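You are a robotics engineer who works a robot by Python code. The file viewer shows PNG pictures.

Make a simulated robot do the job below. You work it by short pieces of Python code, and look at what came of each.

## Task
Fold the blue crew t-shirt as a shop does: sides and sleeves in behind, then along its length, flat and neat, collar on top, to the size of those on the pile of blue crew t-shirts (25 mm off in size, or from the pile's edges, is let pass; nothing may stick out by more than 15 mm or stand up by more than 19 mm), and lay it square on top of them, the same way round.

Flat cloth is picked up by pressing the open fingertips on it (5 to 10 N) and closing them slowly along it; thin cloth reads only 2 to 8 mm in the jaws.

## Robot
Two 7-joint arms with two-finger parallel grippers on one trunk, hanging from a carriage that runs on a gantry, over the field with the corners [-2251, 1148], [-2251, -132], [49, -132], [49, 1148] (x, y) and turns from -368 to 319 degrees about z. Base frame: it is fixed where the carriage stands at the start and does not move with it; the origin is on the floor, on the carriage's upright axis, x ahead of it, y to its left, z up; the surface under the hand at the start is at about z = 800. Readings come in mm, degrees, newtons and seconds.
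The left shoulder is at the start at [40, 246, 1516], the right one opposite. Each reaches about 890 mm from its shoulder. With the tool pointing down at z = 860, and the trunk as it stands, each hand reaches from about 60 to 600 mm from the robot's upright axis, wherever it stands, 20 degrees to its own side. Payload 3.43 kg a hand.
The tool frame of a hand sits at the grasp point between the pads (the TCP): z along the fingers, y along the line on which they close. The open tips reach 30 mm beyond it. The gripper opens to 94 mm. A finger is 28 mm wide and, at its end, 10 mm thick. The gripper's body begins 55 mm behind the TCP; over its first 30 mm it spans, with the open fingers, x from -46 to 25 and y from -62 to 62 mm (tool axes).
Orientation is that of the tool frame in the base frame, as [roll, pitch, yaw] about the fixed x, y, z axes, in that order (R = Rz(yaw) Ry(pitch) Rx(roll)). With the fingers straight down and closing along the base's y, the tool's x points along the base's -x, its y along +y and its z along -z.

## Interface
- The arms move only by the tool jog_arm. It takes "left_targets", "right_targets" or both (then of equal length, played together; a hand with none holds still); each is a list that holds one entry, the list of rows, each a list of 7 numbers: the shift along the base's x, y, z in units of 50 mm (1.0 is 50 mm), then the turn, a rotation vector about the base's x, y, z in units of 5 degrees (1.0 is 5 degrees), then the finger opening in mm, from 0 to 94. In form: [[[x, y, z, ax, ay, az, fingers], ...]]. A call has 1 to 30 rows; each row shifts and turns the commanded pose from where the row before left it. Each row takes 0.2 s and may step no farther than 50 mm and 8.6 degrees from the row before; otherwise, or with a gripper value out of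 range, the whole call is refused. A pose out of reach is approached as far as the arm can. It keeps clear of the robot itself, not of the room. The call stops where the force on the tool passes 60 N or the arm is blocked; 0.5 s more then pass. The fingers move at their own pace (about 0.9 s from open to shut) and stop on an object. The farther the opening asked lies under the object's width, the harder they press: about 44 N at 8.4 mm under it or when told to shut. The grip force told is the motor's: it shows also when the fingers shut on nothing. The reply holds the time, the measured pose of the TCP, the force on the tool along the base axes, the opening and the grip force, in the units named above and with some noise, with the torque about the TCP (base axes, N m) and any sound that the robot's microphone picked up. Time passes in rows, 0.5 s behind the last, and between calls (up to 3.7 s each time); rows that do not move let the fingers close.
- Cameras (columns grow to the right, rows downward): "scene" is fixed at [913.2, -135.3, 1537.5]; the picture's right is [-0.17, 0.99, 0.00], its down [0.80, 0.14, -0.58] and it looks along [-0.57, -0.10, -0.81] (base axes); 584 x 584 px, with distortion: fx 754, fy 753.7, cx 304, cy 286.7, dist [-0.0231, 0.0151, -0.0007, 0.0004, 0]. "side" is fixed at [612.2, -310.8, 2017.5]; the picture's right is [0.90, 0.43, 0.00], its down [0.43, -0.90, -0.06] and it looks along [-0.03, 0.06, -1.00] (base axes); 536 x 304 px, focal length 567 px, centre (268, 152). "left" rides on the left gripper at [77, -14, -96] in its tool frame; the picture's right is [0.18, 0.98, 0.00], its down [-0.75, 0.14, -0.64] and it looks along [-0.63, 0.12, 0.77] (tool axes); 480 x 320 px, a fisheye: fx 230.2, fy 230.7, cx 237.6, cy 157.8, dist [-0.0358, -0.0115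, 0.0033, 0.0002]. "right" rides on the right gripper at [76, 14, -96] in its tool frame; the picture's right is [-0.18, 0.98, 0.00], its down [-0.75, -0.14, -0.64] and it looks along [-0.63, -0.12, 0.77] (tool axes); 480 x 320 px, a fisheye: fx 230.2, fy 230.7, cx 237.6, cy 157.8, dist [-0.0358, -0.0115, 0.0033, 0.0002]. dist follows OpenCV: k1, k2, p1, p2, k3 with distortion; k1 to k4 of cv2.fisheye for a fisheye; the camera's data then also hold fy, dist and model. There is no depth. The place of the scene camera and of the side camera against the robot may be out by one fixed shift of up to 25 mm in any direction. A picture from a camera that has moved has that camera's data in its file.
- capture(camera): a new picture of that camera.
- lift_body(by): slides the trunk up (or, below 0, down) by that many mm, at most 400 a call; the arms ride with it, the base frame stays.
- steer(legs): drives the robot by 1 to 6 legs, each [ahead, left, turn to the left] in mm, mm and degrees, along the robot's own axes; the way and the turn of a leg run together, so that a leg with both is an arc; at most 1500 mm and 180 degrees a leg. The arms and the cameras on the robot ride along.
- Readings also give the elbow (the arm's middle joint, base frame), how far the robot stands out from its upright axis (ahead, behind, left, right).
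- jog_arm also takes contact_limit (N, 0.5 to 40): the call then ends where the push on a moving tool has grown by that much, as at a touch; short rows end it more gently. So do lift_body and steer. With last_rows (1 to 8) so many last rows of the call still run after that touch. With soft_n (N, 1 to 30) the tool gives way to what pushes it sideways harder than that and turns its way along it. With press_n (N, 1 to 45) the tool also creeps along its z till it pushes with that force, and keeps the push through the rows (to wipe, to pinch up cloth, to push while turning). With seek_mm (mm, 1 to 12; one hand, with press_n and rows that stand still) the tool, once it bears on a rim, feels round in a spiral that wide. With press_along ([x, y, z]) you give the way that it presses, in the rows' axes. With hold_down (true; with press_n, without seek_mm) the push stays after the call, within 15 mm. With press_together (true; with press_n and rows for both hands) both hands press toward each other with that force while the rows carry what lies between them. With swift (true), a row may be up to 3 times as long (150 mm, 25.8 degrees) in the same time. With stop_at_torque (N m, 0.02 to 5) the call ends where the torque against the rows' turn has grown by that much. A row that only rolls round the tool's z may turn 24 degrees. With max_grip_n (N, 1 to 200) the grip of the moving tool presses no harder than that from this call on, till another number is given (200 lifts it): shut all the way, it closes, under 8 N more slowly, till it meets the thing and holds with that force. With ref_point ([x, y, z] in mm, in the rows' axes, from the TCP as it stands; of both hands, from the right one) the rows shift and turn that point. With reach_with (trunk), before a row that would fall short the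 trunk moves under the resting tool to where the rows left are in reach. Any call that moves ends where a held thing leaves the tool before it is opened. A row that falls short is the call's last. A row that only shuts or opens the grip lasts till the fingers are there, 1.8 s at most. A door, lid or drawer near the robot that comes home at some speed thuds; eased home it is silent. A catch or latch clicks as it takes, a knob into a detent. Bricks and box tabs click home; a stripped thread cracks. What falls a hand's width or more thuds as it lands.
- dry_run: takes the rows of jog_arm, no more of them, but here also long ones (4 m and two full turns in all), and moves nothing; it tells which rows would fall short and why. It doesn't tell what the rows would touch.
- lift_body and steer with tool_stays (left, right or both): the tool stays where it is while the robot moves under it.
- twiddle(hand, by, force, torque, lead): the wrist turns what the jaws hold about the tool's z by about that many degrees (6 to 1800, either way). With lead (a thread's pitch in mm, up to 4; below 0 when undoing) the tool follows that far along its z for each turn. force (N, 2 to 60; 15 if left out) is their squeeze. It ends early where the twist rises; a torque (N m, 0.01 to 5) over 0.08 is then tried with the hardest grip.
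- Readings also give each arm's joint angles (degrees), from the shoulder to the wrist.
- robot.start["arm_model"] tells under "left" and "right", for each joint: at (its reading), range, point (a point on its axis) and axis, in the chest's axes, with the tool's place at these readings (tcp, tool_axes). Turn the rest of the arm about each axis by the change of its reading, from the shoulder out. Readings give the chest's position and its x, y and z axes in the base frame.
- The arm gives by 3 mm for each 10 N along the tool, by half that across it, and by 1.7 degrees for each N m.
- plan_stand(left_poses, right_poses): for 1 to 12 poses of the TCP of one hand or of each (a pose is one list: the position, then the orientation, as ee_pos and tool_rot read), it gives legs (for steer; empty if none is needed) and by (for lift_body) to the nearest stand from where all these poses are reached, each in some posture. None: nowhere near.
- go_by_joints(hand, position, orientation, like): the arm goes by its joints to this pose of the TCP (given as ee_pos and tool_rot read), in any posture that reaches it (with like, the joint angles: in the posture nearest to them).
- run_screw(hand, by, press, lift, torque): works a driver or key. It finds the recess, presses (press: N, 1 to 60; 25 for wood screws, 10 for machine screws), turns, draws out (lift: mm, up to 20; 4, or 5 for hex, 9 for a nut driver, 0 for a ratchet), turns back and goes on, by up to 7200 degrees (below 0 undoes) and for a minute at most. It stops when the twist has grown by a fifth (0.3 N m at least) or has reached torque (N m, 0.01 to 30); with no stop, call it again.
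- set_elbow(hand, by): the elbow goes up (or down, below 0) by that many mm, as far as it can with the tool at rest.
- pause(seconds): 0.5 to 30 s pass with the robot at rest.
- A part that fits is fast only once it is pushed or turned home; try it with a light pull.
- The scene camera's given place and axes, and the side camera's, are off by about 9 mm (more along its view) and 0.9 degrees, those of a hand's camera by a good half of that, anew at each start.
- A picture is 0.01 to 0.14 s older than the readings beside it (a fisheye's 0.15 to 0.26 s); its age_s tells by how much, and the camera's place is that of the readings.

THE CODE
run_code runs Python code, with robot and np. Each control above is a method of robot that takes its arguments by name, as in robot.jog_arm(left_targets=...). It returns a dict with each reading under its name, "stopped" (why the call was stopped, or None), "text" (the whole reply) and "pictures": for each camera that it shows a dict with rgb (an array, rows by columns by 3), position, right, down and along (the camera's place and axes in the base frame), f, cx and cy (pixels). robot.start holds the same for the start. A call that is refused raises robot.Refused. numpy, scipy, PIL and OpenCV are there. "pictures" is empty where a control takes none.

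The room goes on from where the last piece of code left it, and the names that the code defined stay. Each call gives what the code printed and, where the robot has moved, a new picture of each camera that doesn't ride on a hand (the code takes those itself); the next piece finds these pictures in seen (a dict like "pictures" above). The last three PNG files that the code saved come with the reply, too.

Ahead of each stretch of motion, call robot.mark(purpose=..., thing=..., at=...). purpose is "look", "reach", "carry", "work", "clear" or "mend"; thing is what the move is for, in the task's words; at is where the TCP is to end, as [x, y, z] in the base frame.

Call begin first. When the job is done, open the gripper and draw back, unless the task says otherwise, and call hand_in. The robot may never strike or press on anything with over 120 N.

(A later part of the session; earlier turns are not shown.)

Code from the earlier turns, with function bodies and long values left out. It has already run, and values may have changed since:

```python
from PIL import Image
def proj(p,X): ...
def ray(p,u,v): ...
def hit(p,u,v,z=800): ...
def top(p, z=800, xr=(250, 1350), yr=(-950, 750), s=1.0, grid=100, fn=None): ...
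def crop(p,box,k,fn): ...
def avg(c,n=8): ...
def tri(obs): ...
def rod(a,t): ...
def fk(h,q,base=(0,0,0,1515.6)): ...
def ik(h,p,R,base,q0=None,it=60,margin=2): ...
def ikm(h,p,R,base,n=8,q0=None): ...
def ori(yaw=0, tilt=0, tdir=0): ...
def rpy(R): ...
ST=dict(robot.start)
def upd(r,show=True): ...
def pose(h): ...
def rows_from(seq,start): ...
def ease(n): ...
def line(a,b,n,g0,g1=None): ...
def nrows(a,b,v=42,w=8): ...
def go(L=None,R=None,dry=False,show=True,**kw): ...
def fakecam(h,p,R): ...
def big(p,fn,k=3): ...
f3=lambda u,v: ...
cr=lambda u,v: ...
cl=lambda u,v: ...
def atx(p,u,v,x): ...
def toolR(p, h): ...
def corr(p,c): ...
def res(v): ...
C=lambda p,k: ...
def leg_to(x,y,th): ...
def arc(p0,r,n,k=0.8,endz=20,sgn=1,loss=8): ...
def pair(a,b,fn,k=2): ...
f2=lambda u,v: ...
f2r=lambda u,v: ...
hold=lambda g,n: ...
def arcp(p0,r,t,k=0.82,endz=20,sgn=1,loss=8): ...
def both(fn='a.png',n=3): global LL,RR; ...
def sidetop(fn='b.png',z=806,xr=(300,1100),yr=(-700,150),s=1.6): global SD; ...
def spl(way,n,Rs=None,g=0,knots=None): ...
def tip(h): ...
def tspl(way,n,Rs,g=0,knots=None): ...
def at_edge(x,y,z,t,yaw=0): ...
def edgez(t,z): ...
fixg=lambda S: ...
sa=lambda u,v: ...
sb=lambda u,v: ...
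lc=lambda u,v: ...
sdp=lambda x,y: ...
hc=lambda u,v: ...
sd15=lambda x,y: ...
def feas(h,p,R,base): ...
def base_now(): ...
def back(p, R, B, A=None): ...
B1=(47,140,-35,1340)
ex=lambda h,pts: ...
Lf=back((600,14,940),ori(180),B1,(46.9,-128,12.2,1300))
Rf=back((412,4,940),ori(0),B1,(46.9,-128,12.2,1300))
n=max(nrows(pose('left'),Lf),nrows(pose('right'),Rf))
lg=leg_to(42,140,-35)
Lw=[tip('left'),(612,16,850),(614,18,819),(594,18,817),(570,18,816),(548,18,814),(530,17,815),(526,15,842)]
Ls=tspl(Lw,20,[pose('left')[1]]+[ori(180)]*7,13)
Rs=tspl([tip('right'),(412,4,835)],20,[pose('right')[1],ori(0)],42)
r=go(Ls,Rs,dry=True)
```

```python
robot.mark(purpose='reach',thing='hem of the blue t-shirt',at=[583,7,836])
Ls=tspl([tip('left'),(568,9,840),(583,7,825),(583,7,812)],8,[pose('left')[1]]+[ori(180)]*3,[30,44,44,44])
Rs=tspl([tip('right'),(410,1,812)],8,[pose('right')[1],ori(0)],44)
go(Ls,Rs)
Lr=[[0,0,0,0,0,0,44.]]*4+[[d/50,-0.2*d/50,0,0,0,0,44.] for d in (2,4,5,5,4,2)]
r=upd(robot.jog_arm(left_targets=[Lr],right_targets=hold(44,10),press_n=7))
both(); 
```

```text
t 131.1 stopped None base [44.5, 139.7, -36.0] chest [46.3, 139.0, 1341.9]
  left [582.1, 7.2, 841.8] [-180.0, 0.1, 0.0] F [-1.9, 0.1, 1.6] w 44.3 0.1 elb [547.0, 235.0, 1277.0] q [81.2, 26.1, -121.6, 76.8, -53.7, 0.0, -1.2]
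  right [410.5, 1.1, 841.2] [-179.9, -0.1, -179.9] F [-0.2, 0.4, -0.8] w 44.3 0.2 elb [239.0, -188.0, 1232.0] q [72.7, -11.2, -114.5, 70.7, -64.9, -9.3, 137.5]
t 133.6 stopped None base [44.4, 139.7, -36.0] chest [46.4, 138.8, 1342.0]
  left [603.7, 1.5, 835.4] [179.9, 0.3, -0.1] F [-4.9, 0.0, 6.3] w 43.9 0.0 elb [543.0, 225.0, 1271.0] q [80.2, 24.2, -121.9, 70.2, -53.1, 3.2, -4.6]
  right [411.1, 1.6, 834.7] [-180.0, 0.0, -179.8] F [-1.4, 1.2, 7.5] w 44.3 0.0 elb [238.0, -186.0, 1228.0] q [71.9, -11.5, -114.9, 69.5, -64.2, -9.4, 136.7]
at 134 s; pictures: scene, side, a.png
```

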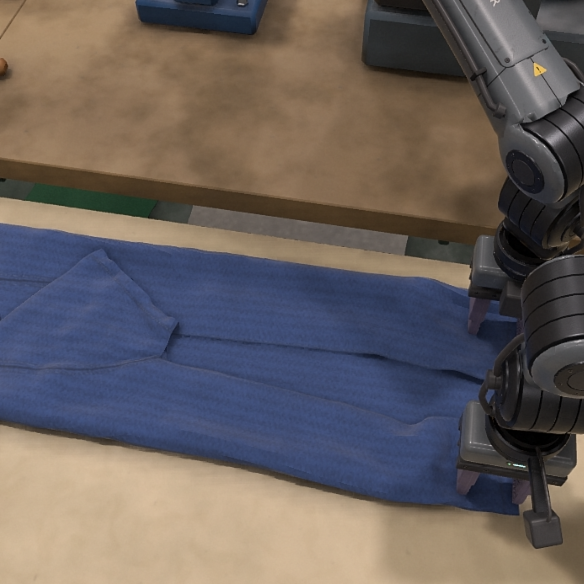

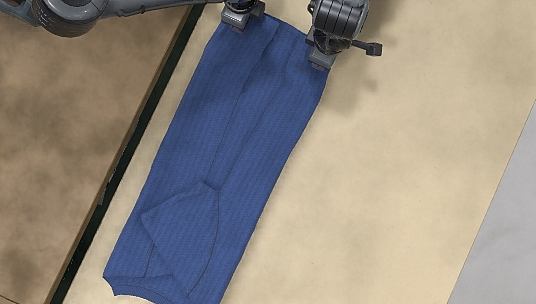

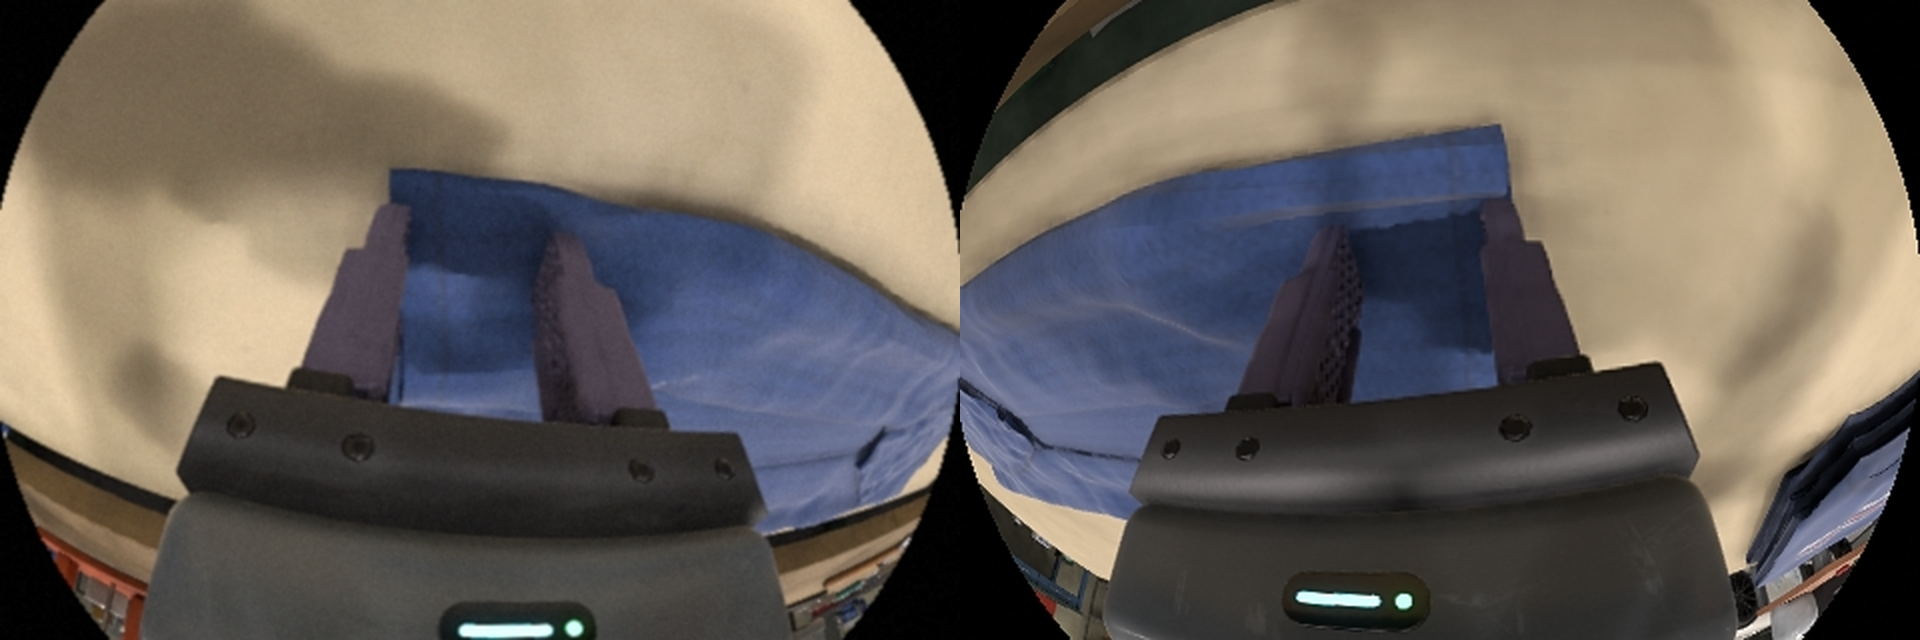

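```python
gs=[39,34,29,24,19,14,9,0,0,0]
Lr=[[-(0.6 if i<4 else 0)/50,0.2/50 if i<8 else 0,0,0,0,0,float(g)] for i,g in enumerate(gs)]
Rr=[[0,0.2/50 if i<8 else 0,0,0,0,0,float(g)] for i,g in enumerate(gs)]
r=upd(robot.jog_arm(left_targets=[Lr],right_targets=[Rr],press_n=7))
both(); sidetop(xr=(300,800),s=2)
```

```text
t 141.9 stopped None base [44.4, 139.7, -36.0] chest [47.0, 138.6, 1341.9]
  left [603.7, 2.1, 835.1] [179.9, -0.2, -0.1] F [-1.5, -0.8, 9.1] w 3.6 43.8 elb [544.0, 226.0, 1271.0] q [80.1, 24.4, -121.8, 70.9, -53.1, 2.2, -4.3]
  right [411.8, 2.8, 834.6] [-179.8, 0.4, -179.9] F [0.3, -0.9, 4.7] w 4.0 44.1 elb [238.0, -185.0, 1227.0] q [71.7, -11.5, -114.7, 69.7, -64.3, -10.2, 136.9]
at 142 s; pictures: scene, side, a.png, b.png
```

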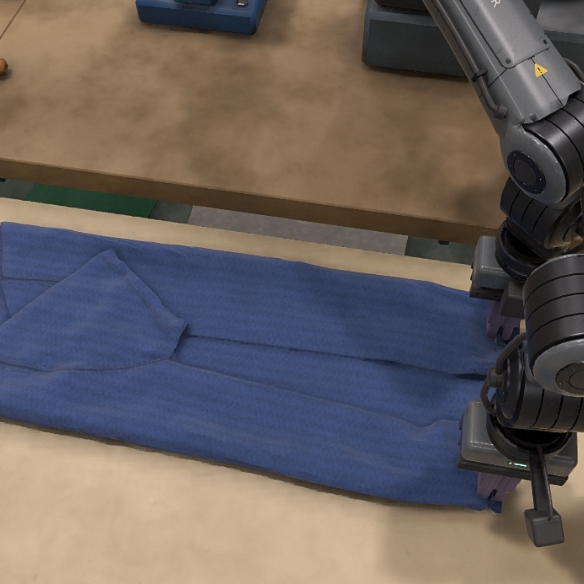

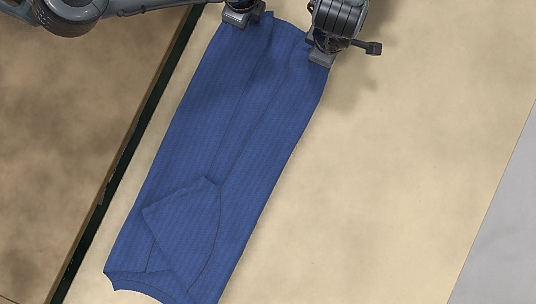

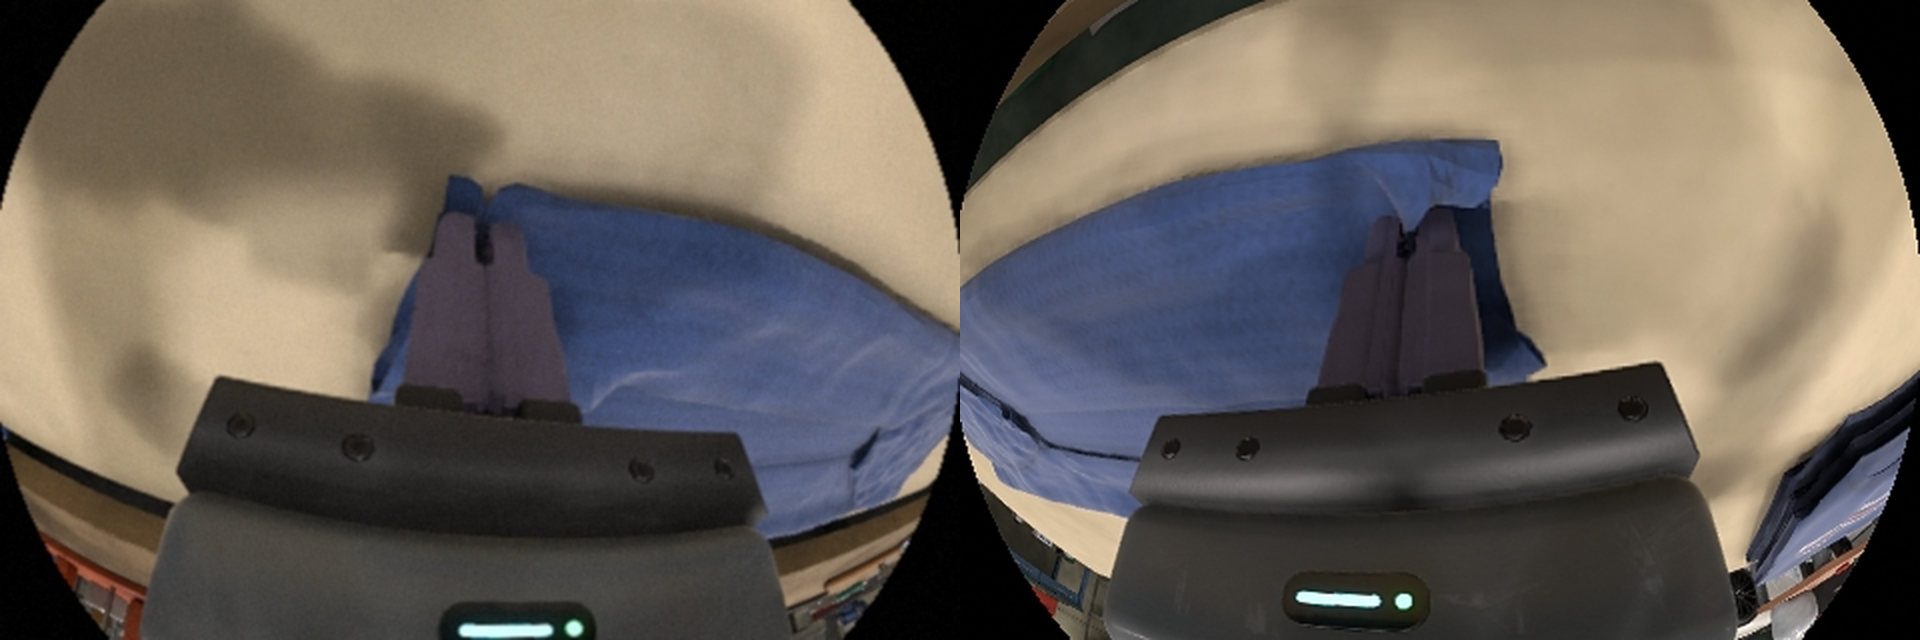

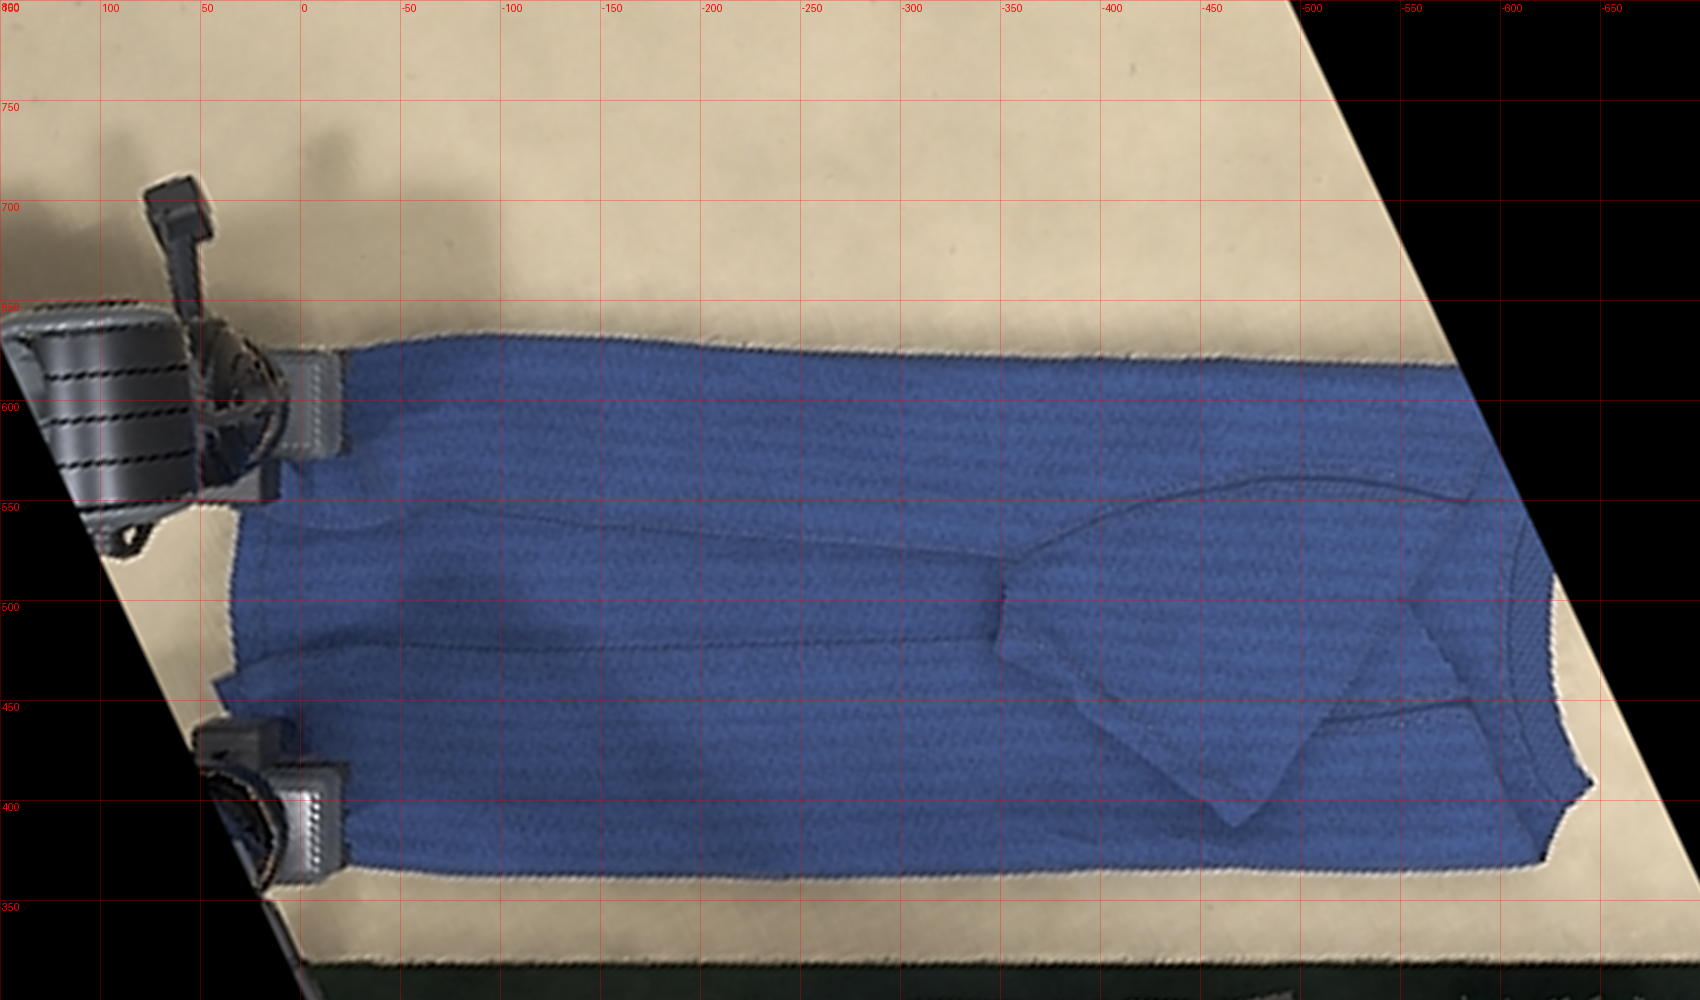

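```python
LL=avg('left',8); RR=avg('right',8); SC=avg('scene',6)
def zoom(p,box,k,fn,g=1.8):
    a=Image.fromarray(p['rgb']).crop(box).resize(((box[2]-box[0])*k,(box[3]-box[1])*k),Image.LANCZOS); Image.fromarray(np.clip(255*(np.array(a)/255.)**0.8*g*0.75,0,255).astype(np.uint8)).save(fn)
zoom(LL,(160,70,330,210),8,'a.png'); zoom(RR,(150,50,320,200),8,'b.png'); zoom(SC,(420,270,584,540),4,'c.png')
```

```text
at 142 s; pictures: a.png, b.png, c.png
```

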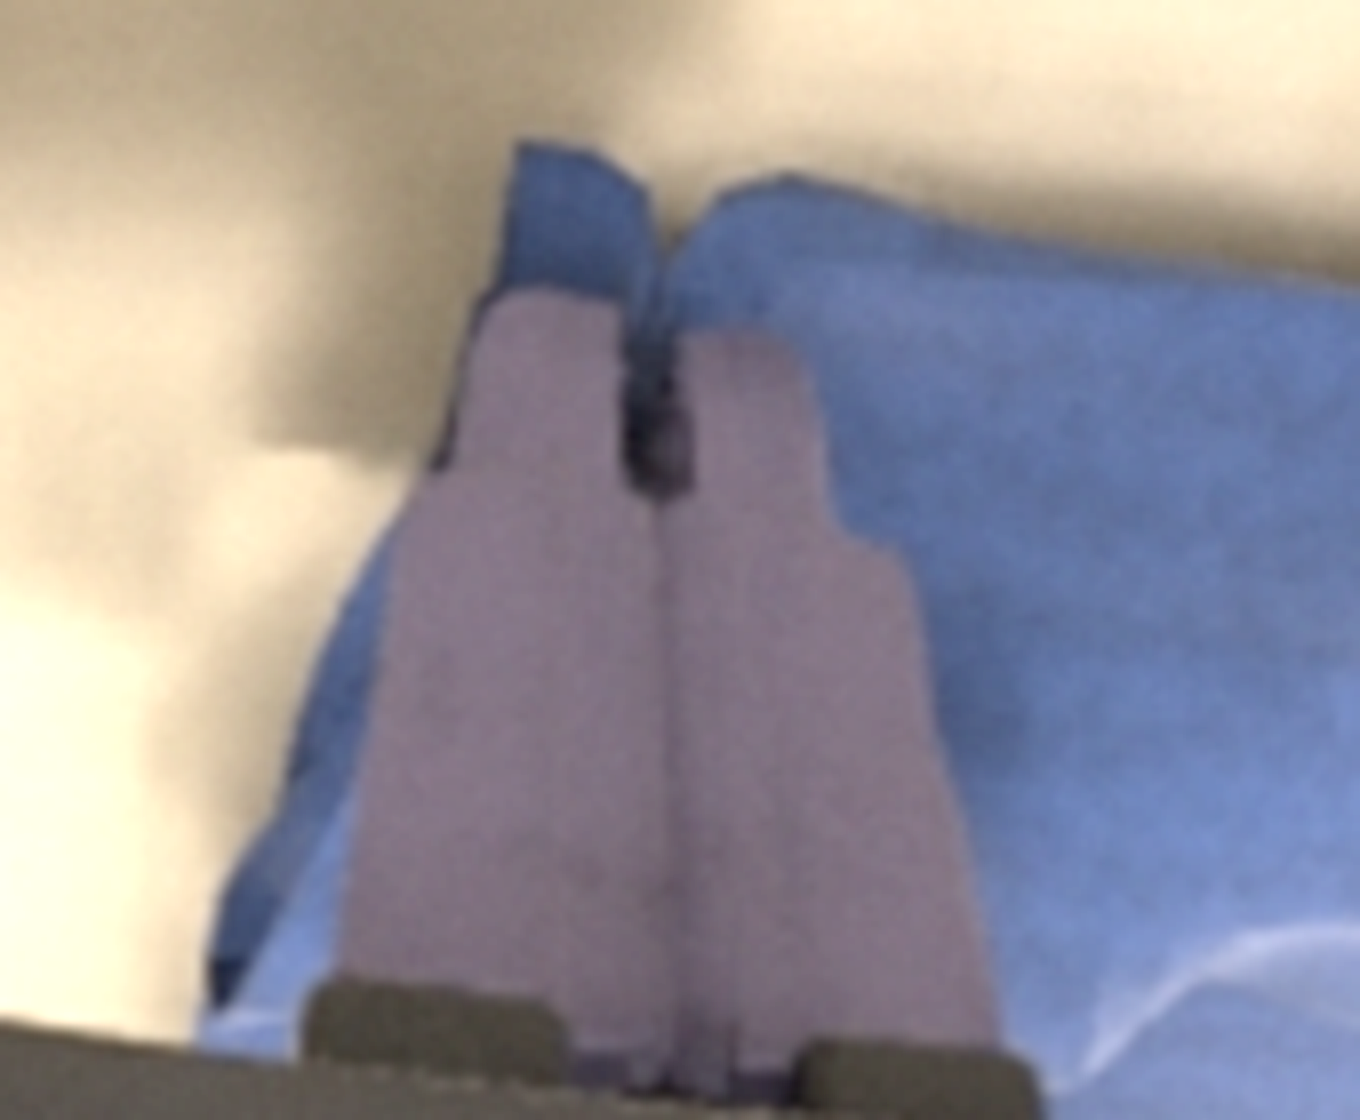

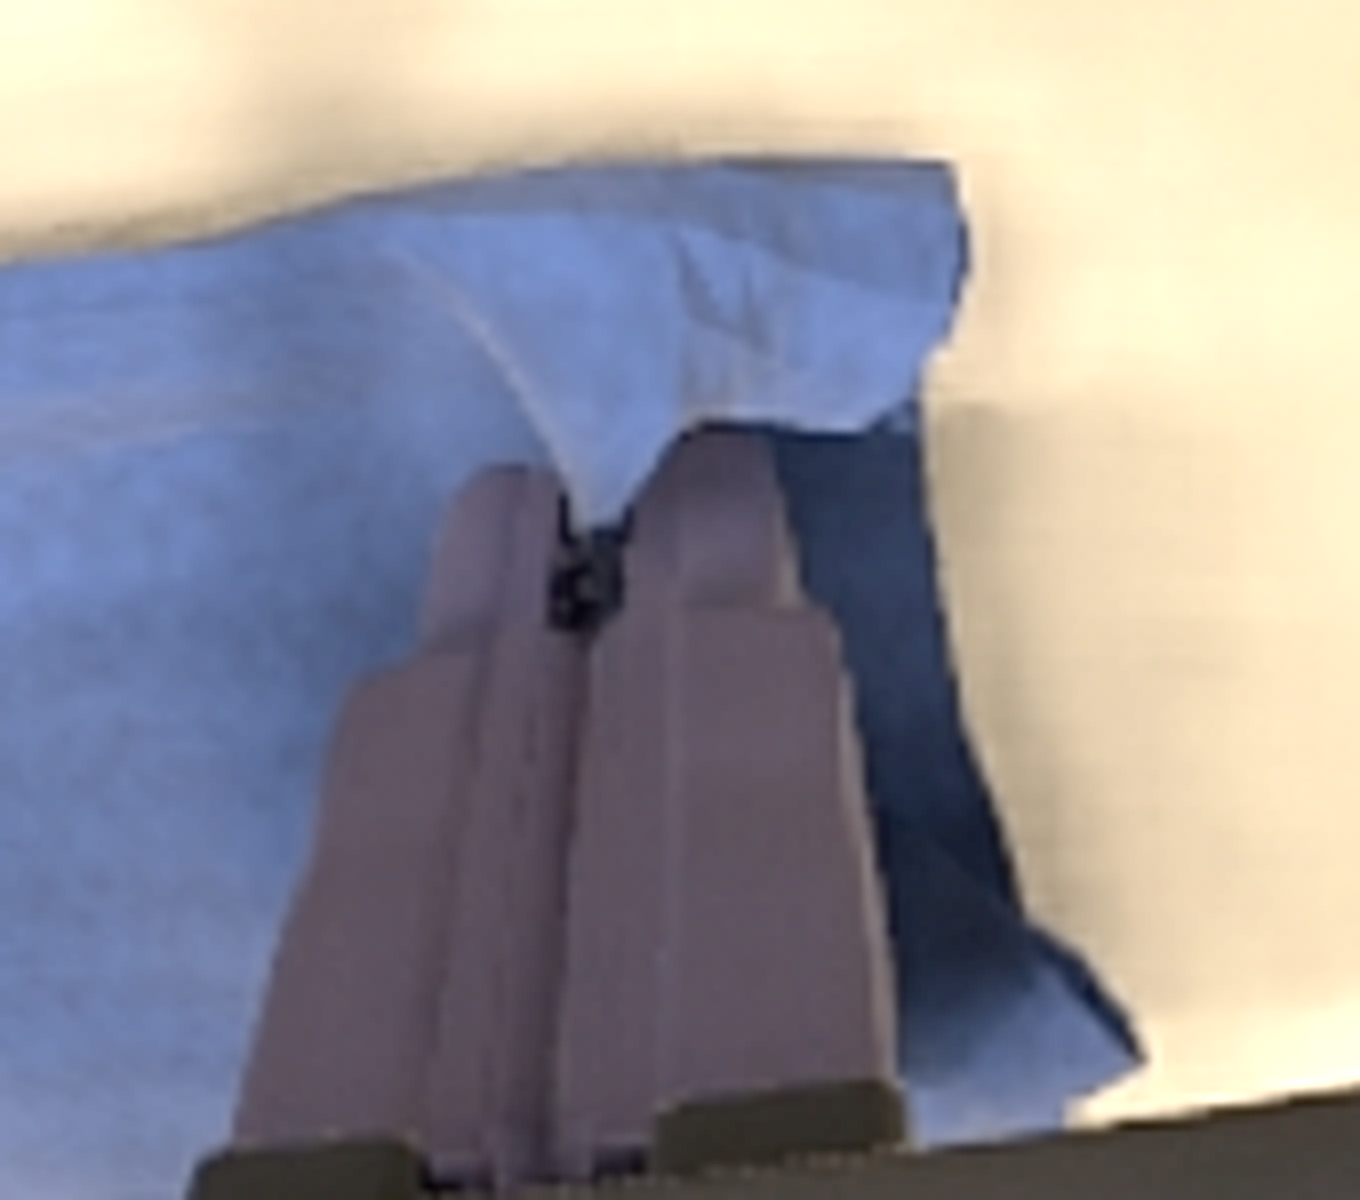

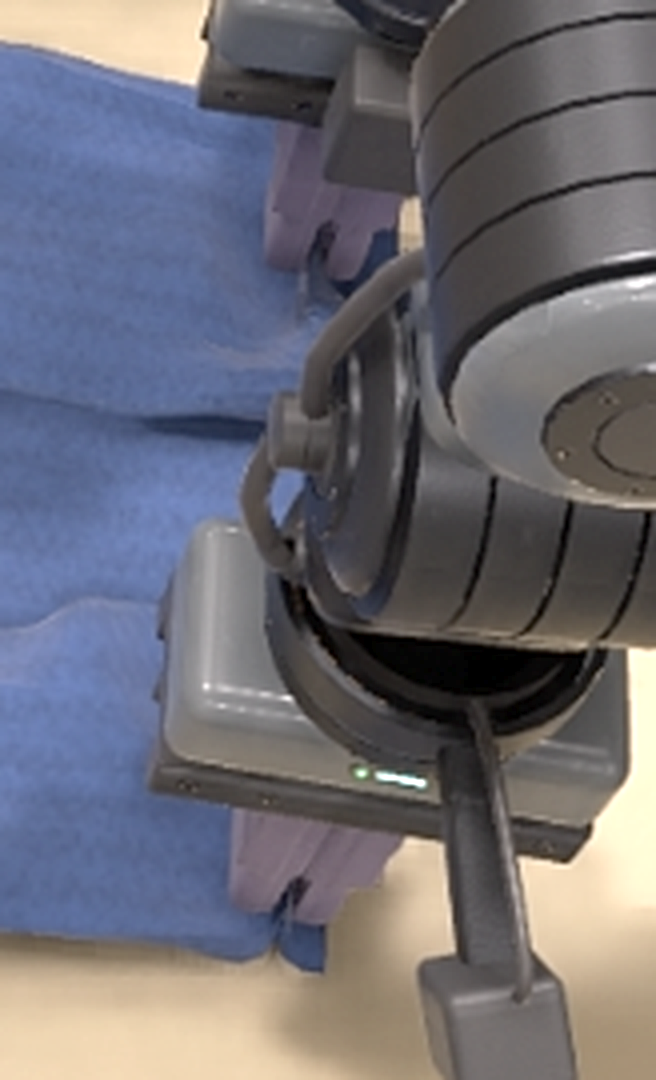

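```python
robot.mark(purpose='mend',thing='near hem corner of the blue t-shirt',at=[392,8,835])
rows=[[0,0,0.5/50,0,0,0,12.],[0,0,0,0,0,0,22.],[0,0,0,0,0,0,33.],[0,0,0,0,0,0,44.],[-1/50,0,6/50,0,0,0,46.],[-6/50,2/50,9/50,0,0,0,50.],[-8/50,2/50,4/50,0,0,0,50.]]
r=upd(robot.jog_arm(right_targets=[rows]))
RR=avg('right',6); zoom(RR,(130,40,340,200),7,'a.png'); top(C(RR,'right'),z=808,xr=(330,560),yr=(-100,100),s=4.5,grid=20,fn='b.png')
```

```text
t 145.8 stopped None base [44.4, 139.7, -36.0] chest [46.7, 138.9, 1341.9]
  left [603.5, 2.2, 835.1] [179.8, -0.3, -0.1] F [-0.4, -1.8, 8.5] w 3.6 43.7 elb [544.0, 226.0, 1271.0] q [80.1, 24.4, -121.8, 70.9, -53.0, 2.2, -4.3]
  right [395.7, 7.2, 850.4] [-179.9, 0.3, 179.8] F [-0.9, 0.5, -1.7] w 49.7 0.0 elb [235.0, -199.0, 1232.0] q [72.7, -9.3, -112.7, 76.0, -66.7, -12.2, 140.7]
at 146 s; pictures: scene, side, a.png, b.png
```

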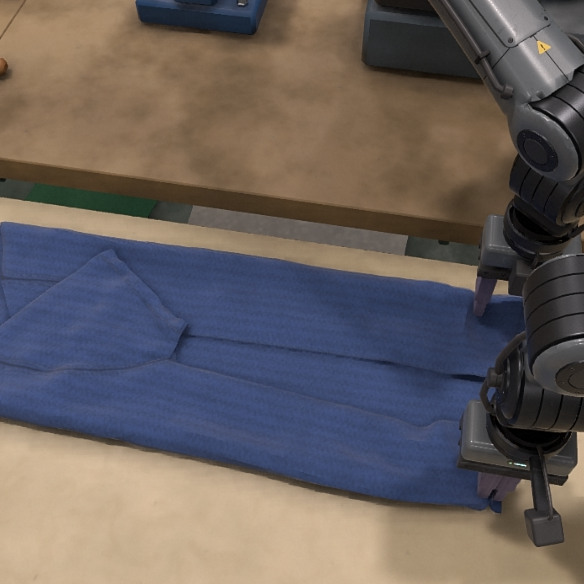

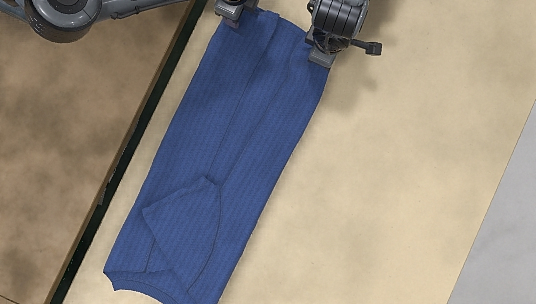

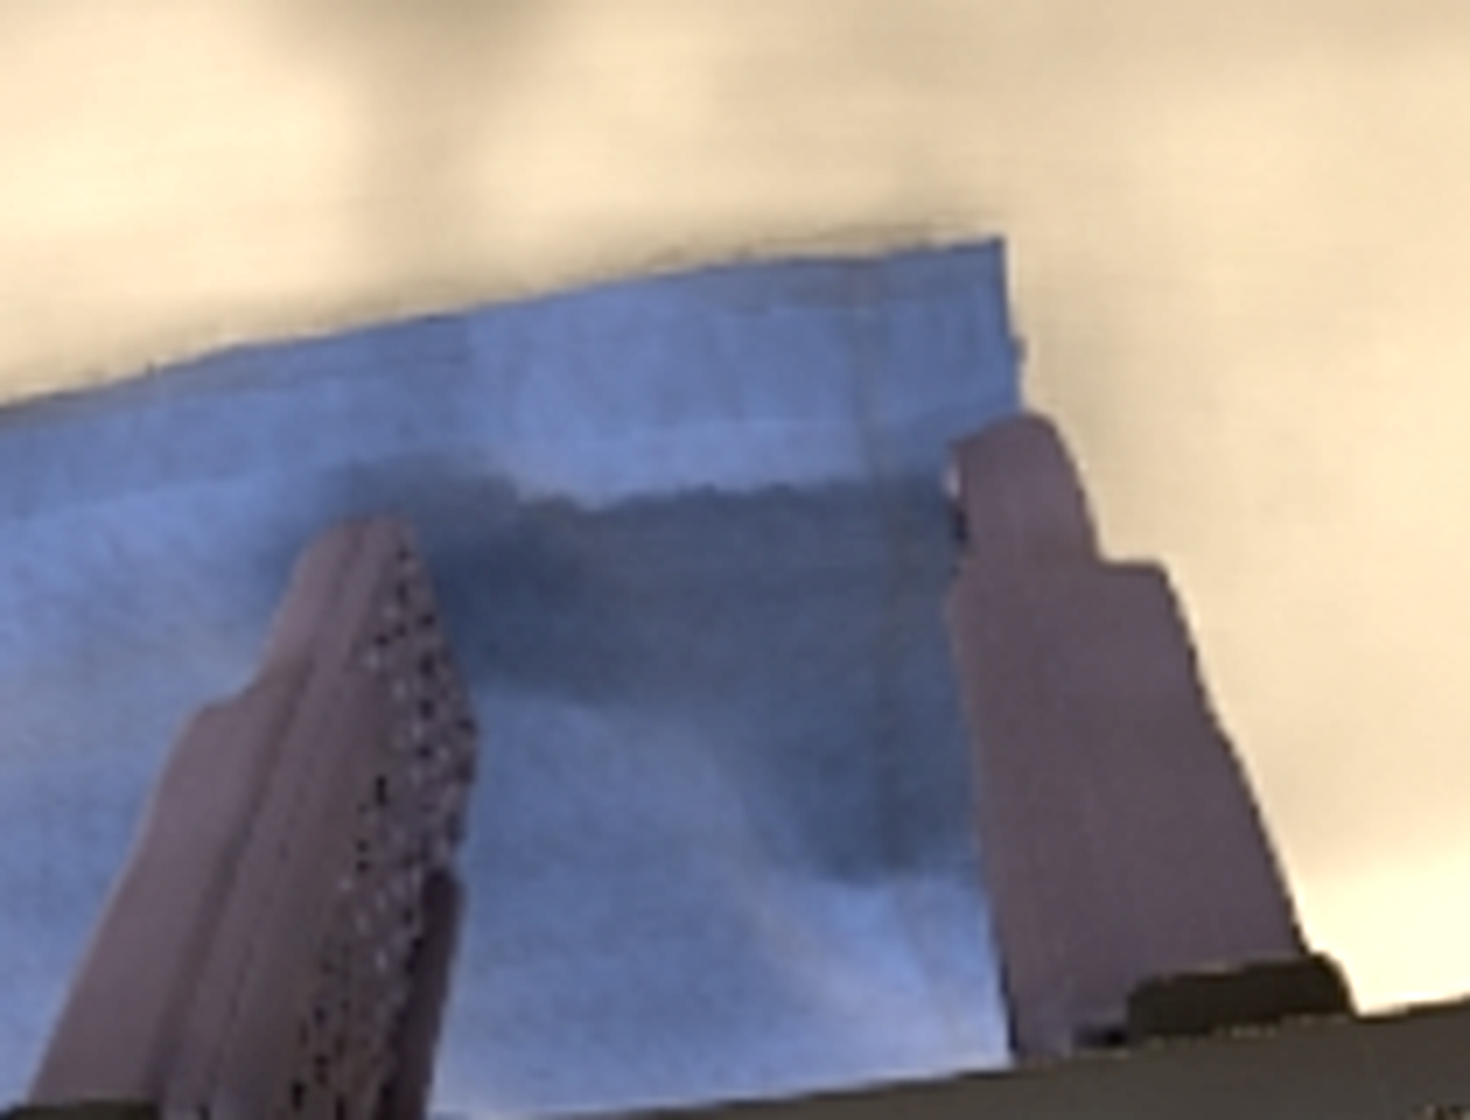

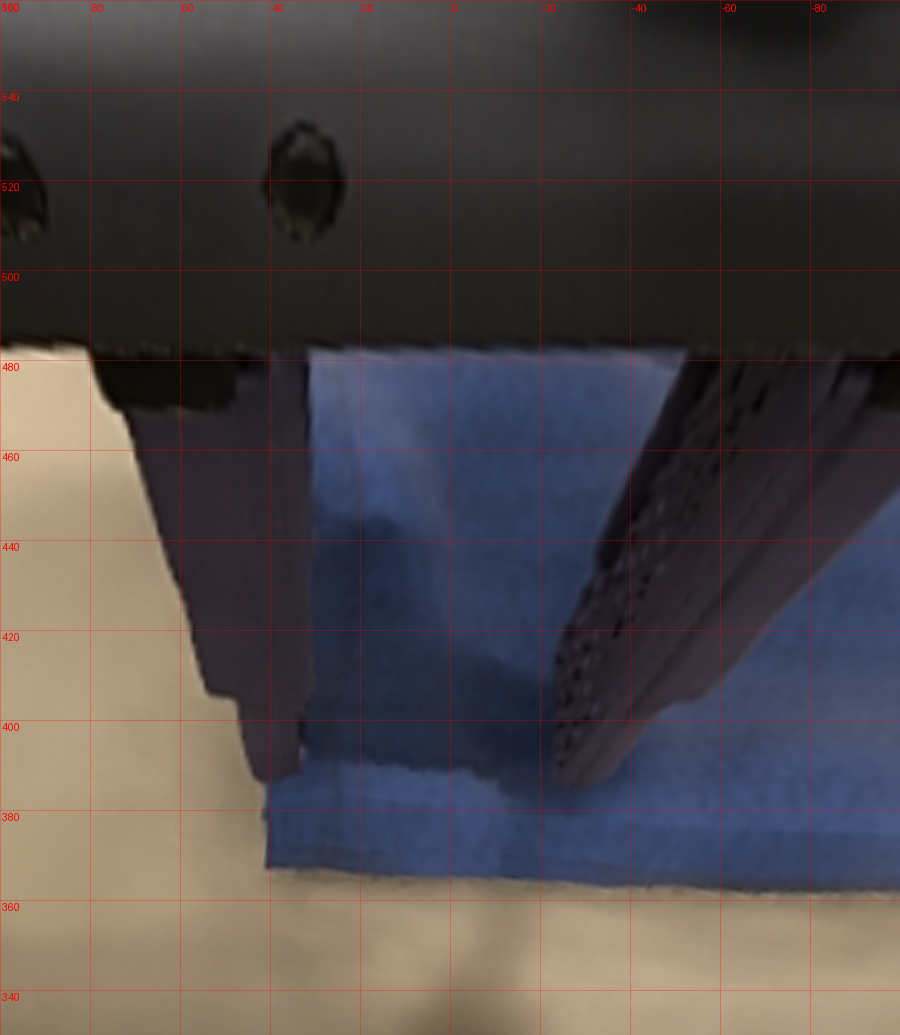

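```python
Rs=tspl([tip('right'),(391,15,822),(390,17,809)],5,[pose('right')[1],ori(0,3,-90),ori(0,4.3,-90)],52)
go(None,Rs)
r=upd(robot.jog_arm(right_targets=hold(52,5),press_n=7,press_along=[0,0,-1]))
print(tip('right'))
gs=[47,42,37,32,27,22,17,12,7,0,0]
p0=tip('right'); seq=[]
for i,g in enumerate(gs):
    f=min(1,(52-g)/48); t=4.3+5.7*f**2; R=ori(0,t,-90); seq.append((p0+[0,-17*f,0]-30*R[:,2],R,g))
r=go(None,seq,press_n=7,press_along=[0,0,-1])
RR=avg('right',6); zoom(RR,(150,50,320,200),8,'b.png')
```

```text
t 147.1 stopped None base [44.4, 139.7, -36.0] chest [46.7, 138.9, 1341.9]
  left [603.5, 2.2, 835.2] [179.8, -0.3, -0.1] F [-0.4, -1.3, 8.2] w 3.6 43.9 elb [544.0, 226.0, 1271.0] q [80.1, 24.4, -121.8, 70.9, -53.0, 2.1, -4.3]
  right [389.6, 19.4, 839.2] [-175.9, -0.3, -179.9] F [-0.7, 0.2, -1.7] w 52.6 0.1 elb [242.0, -172.0, 1225.0] q [71.1, -13.8, -114.6, 72.7, -69.2, -13.9, 142.8]
t 148.9 stopped None base [44.4, 139.7, -36.0] chest [46.7, 138.4, 1341.9]
  left [603.6, 2.0, 835.1] [179.9, -0.3, -0.1] F [-0.6, -0.6, 8.4] w 3.6 43.7 elb [544.0, 226.0, 1271.0] q [80.1, 24.4, -121.8, 70.9, -53.1, 2.2, -4.3]
  right [390.1, 17.6, 832.6] [-175.6, -0.1, -179.8] F [-3.4, -2.9, 6.7] w 51.8 0.2 elb [241.0, -170.0, 1221.0] q [70.4, -14.0, -115.2, 71.6, -68.6, -14.4, 142.0]
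[390.06  15.3  802.69]
t 151.6 stopped None base [44.4, 139.7, -36.0] chest [47.0, 138.8, 1342.0]
  left [603.7, 2.1, 835.2] [179.8, -0.2, -0.1] F [-1.6, -1.0, 8.8] w 3.6 43.1 elb [544.0, 226.0, 1271.0] q [80.1, 24.4, -121.8, 70.9, -53.0, 2.2, -4.3]
  right [391.6, 5.7, 832.7] [-170.1, 0.0, -179.9] F [-1.0, 0.9, 8.2] w 6.8 18.8 elb [245.0, -156.0, 1223.0] q [70.6, -16.5, -116.8, 69.4, -72.1, -16.3, 143.8]
at 152 s; pictures: scene, side, b.png
```

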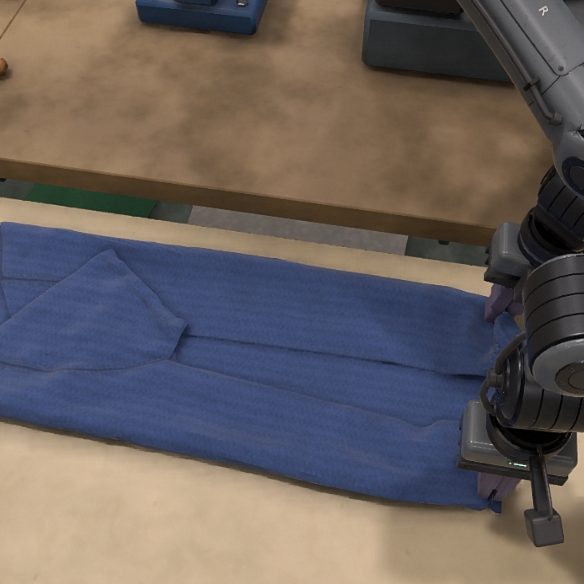

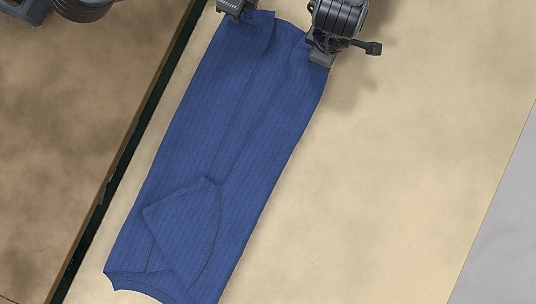

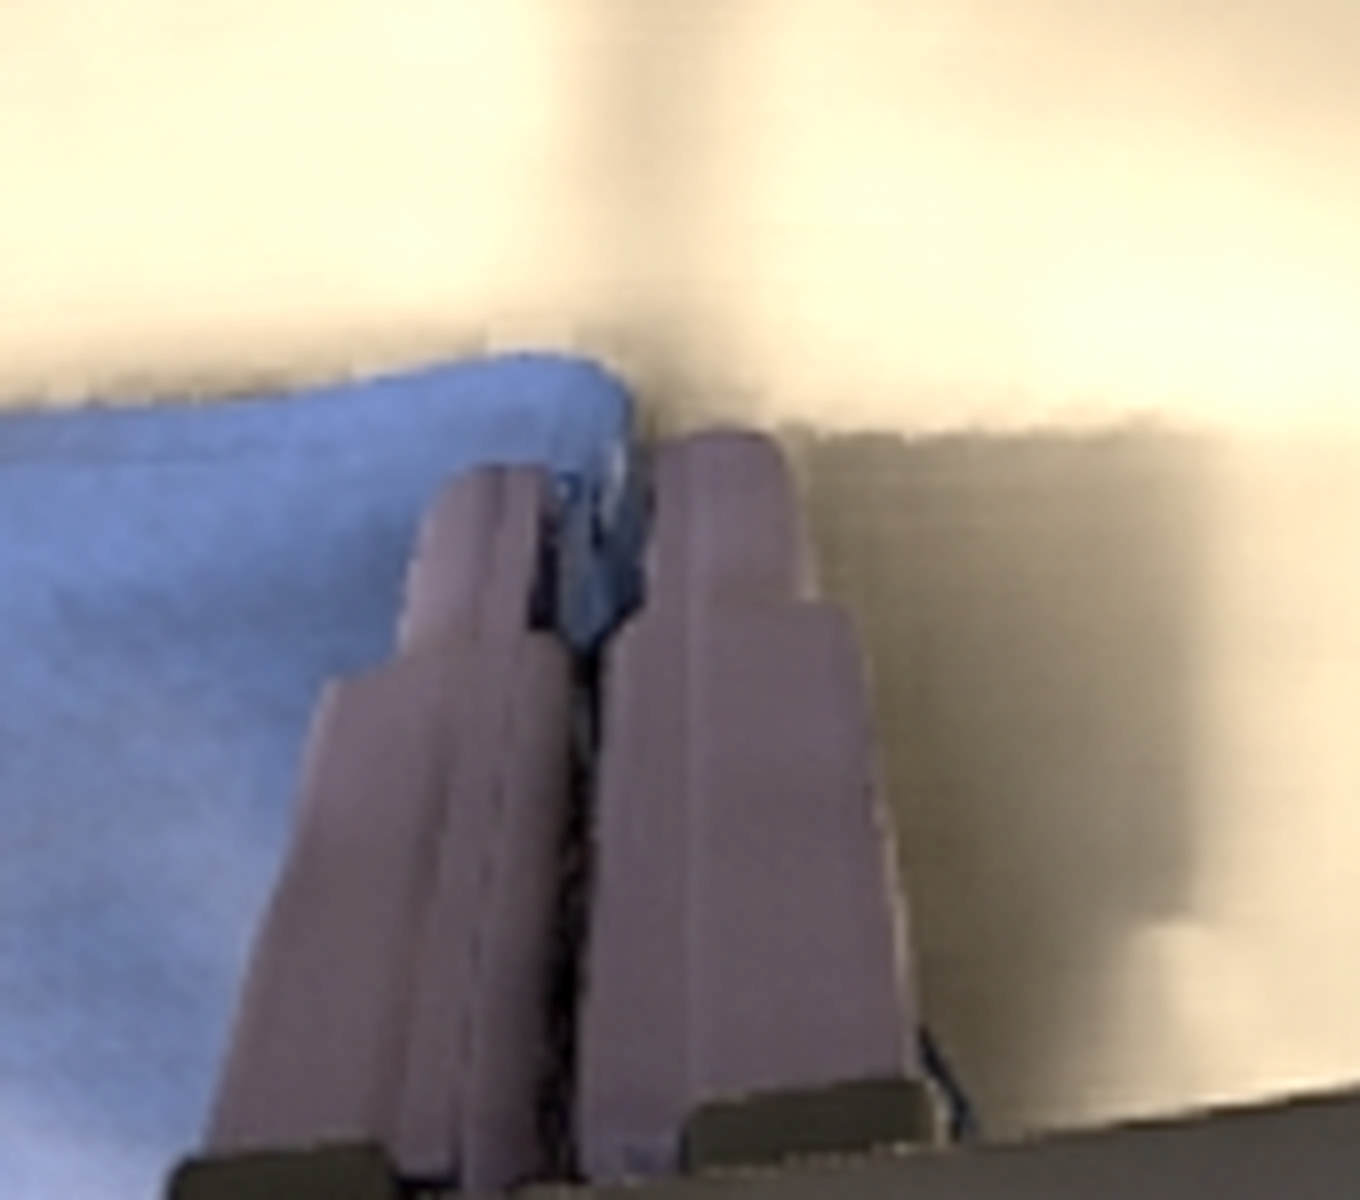

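```python
robot.mark(purpose='work',thing='blue t-shirt, folded along its length',at=[500,76,1063])
tl,tr=tip('left'),tip('right'); print(tl,tr); xl,xr_=tl[0]-1,tr[0]
prof=[(1,0),(12,45),(40,120),(62,185),(76,228)]
Lw=[tl]+[(xl,y,805+h) for y,h in prof[1:]]; Rw=[tr]+[(xr_,y,804+h) for y,h in prof[1:]]
Ls=tspl(Lw,20,[pose('left')[1]]+[ori(180)]*4); Rs=tspl(Rw,20,[pose('right')[1],ori(0,6,-90),ori(0),ori(0),ori(0)])
r=go(Ls,Rs,dry=True)
if 'every row' in r['text']:
    go(Ls,Rs); both(); sidetop(xr=(300,800),s=2)
```

```text
[603.8   2.  805.2] [391.61   0.54 803.15]
every row is in reach
t 156.0 stopped None base [44.5, 139.7, -36.0] chest [46.2, 139.0, 1341.7]
  left [600.7, 78.2, 1059.0] [-179.7, 0.4, 0.0] F [-2.2, -1.8, -0.1] w 3.6 44.2 elb [554.0, 347.0, 1412.0] q [109.1, 44.9, -120.1, 103.3, -71.4, 9.7, 2.3]
  right [389.0, 75.6, 1058.3] [179.8, -0.2, 179.8] F [0.7, 0.8, -1.7] w 6.5 16.7 elb [258.0, -168.0, 1405.0] q [102.8, -15.8, -103.6, 94.4, -71.9, 11.2, 164.8]
at 157 s; pictures: scene, side, a.png, b.png
```

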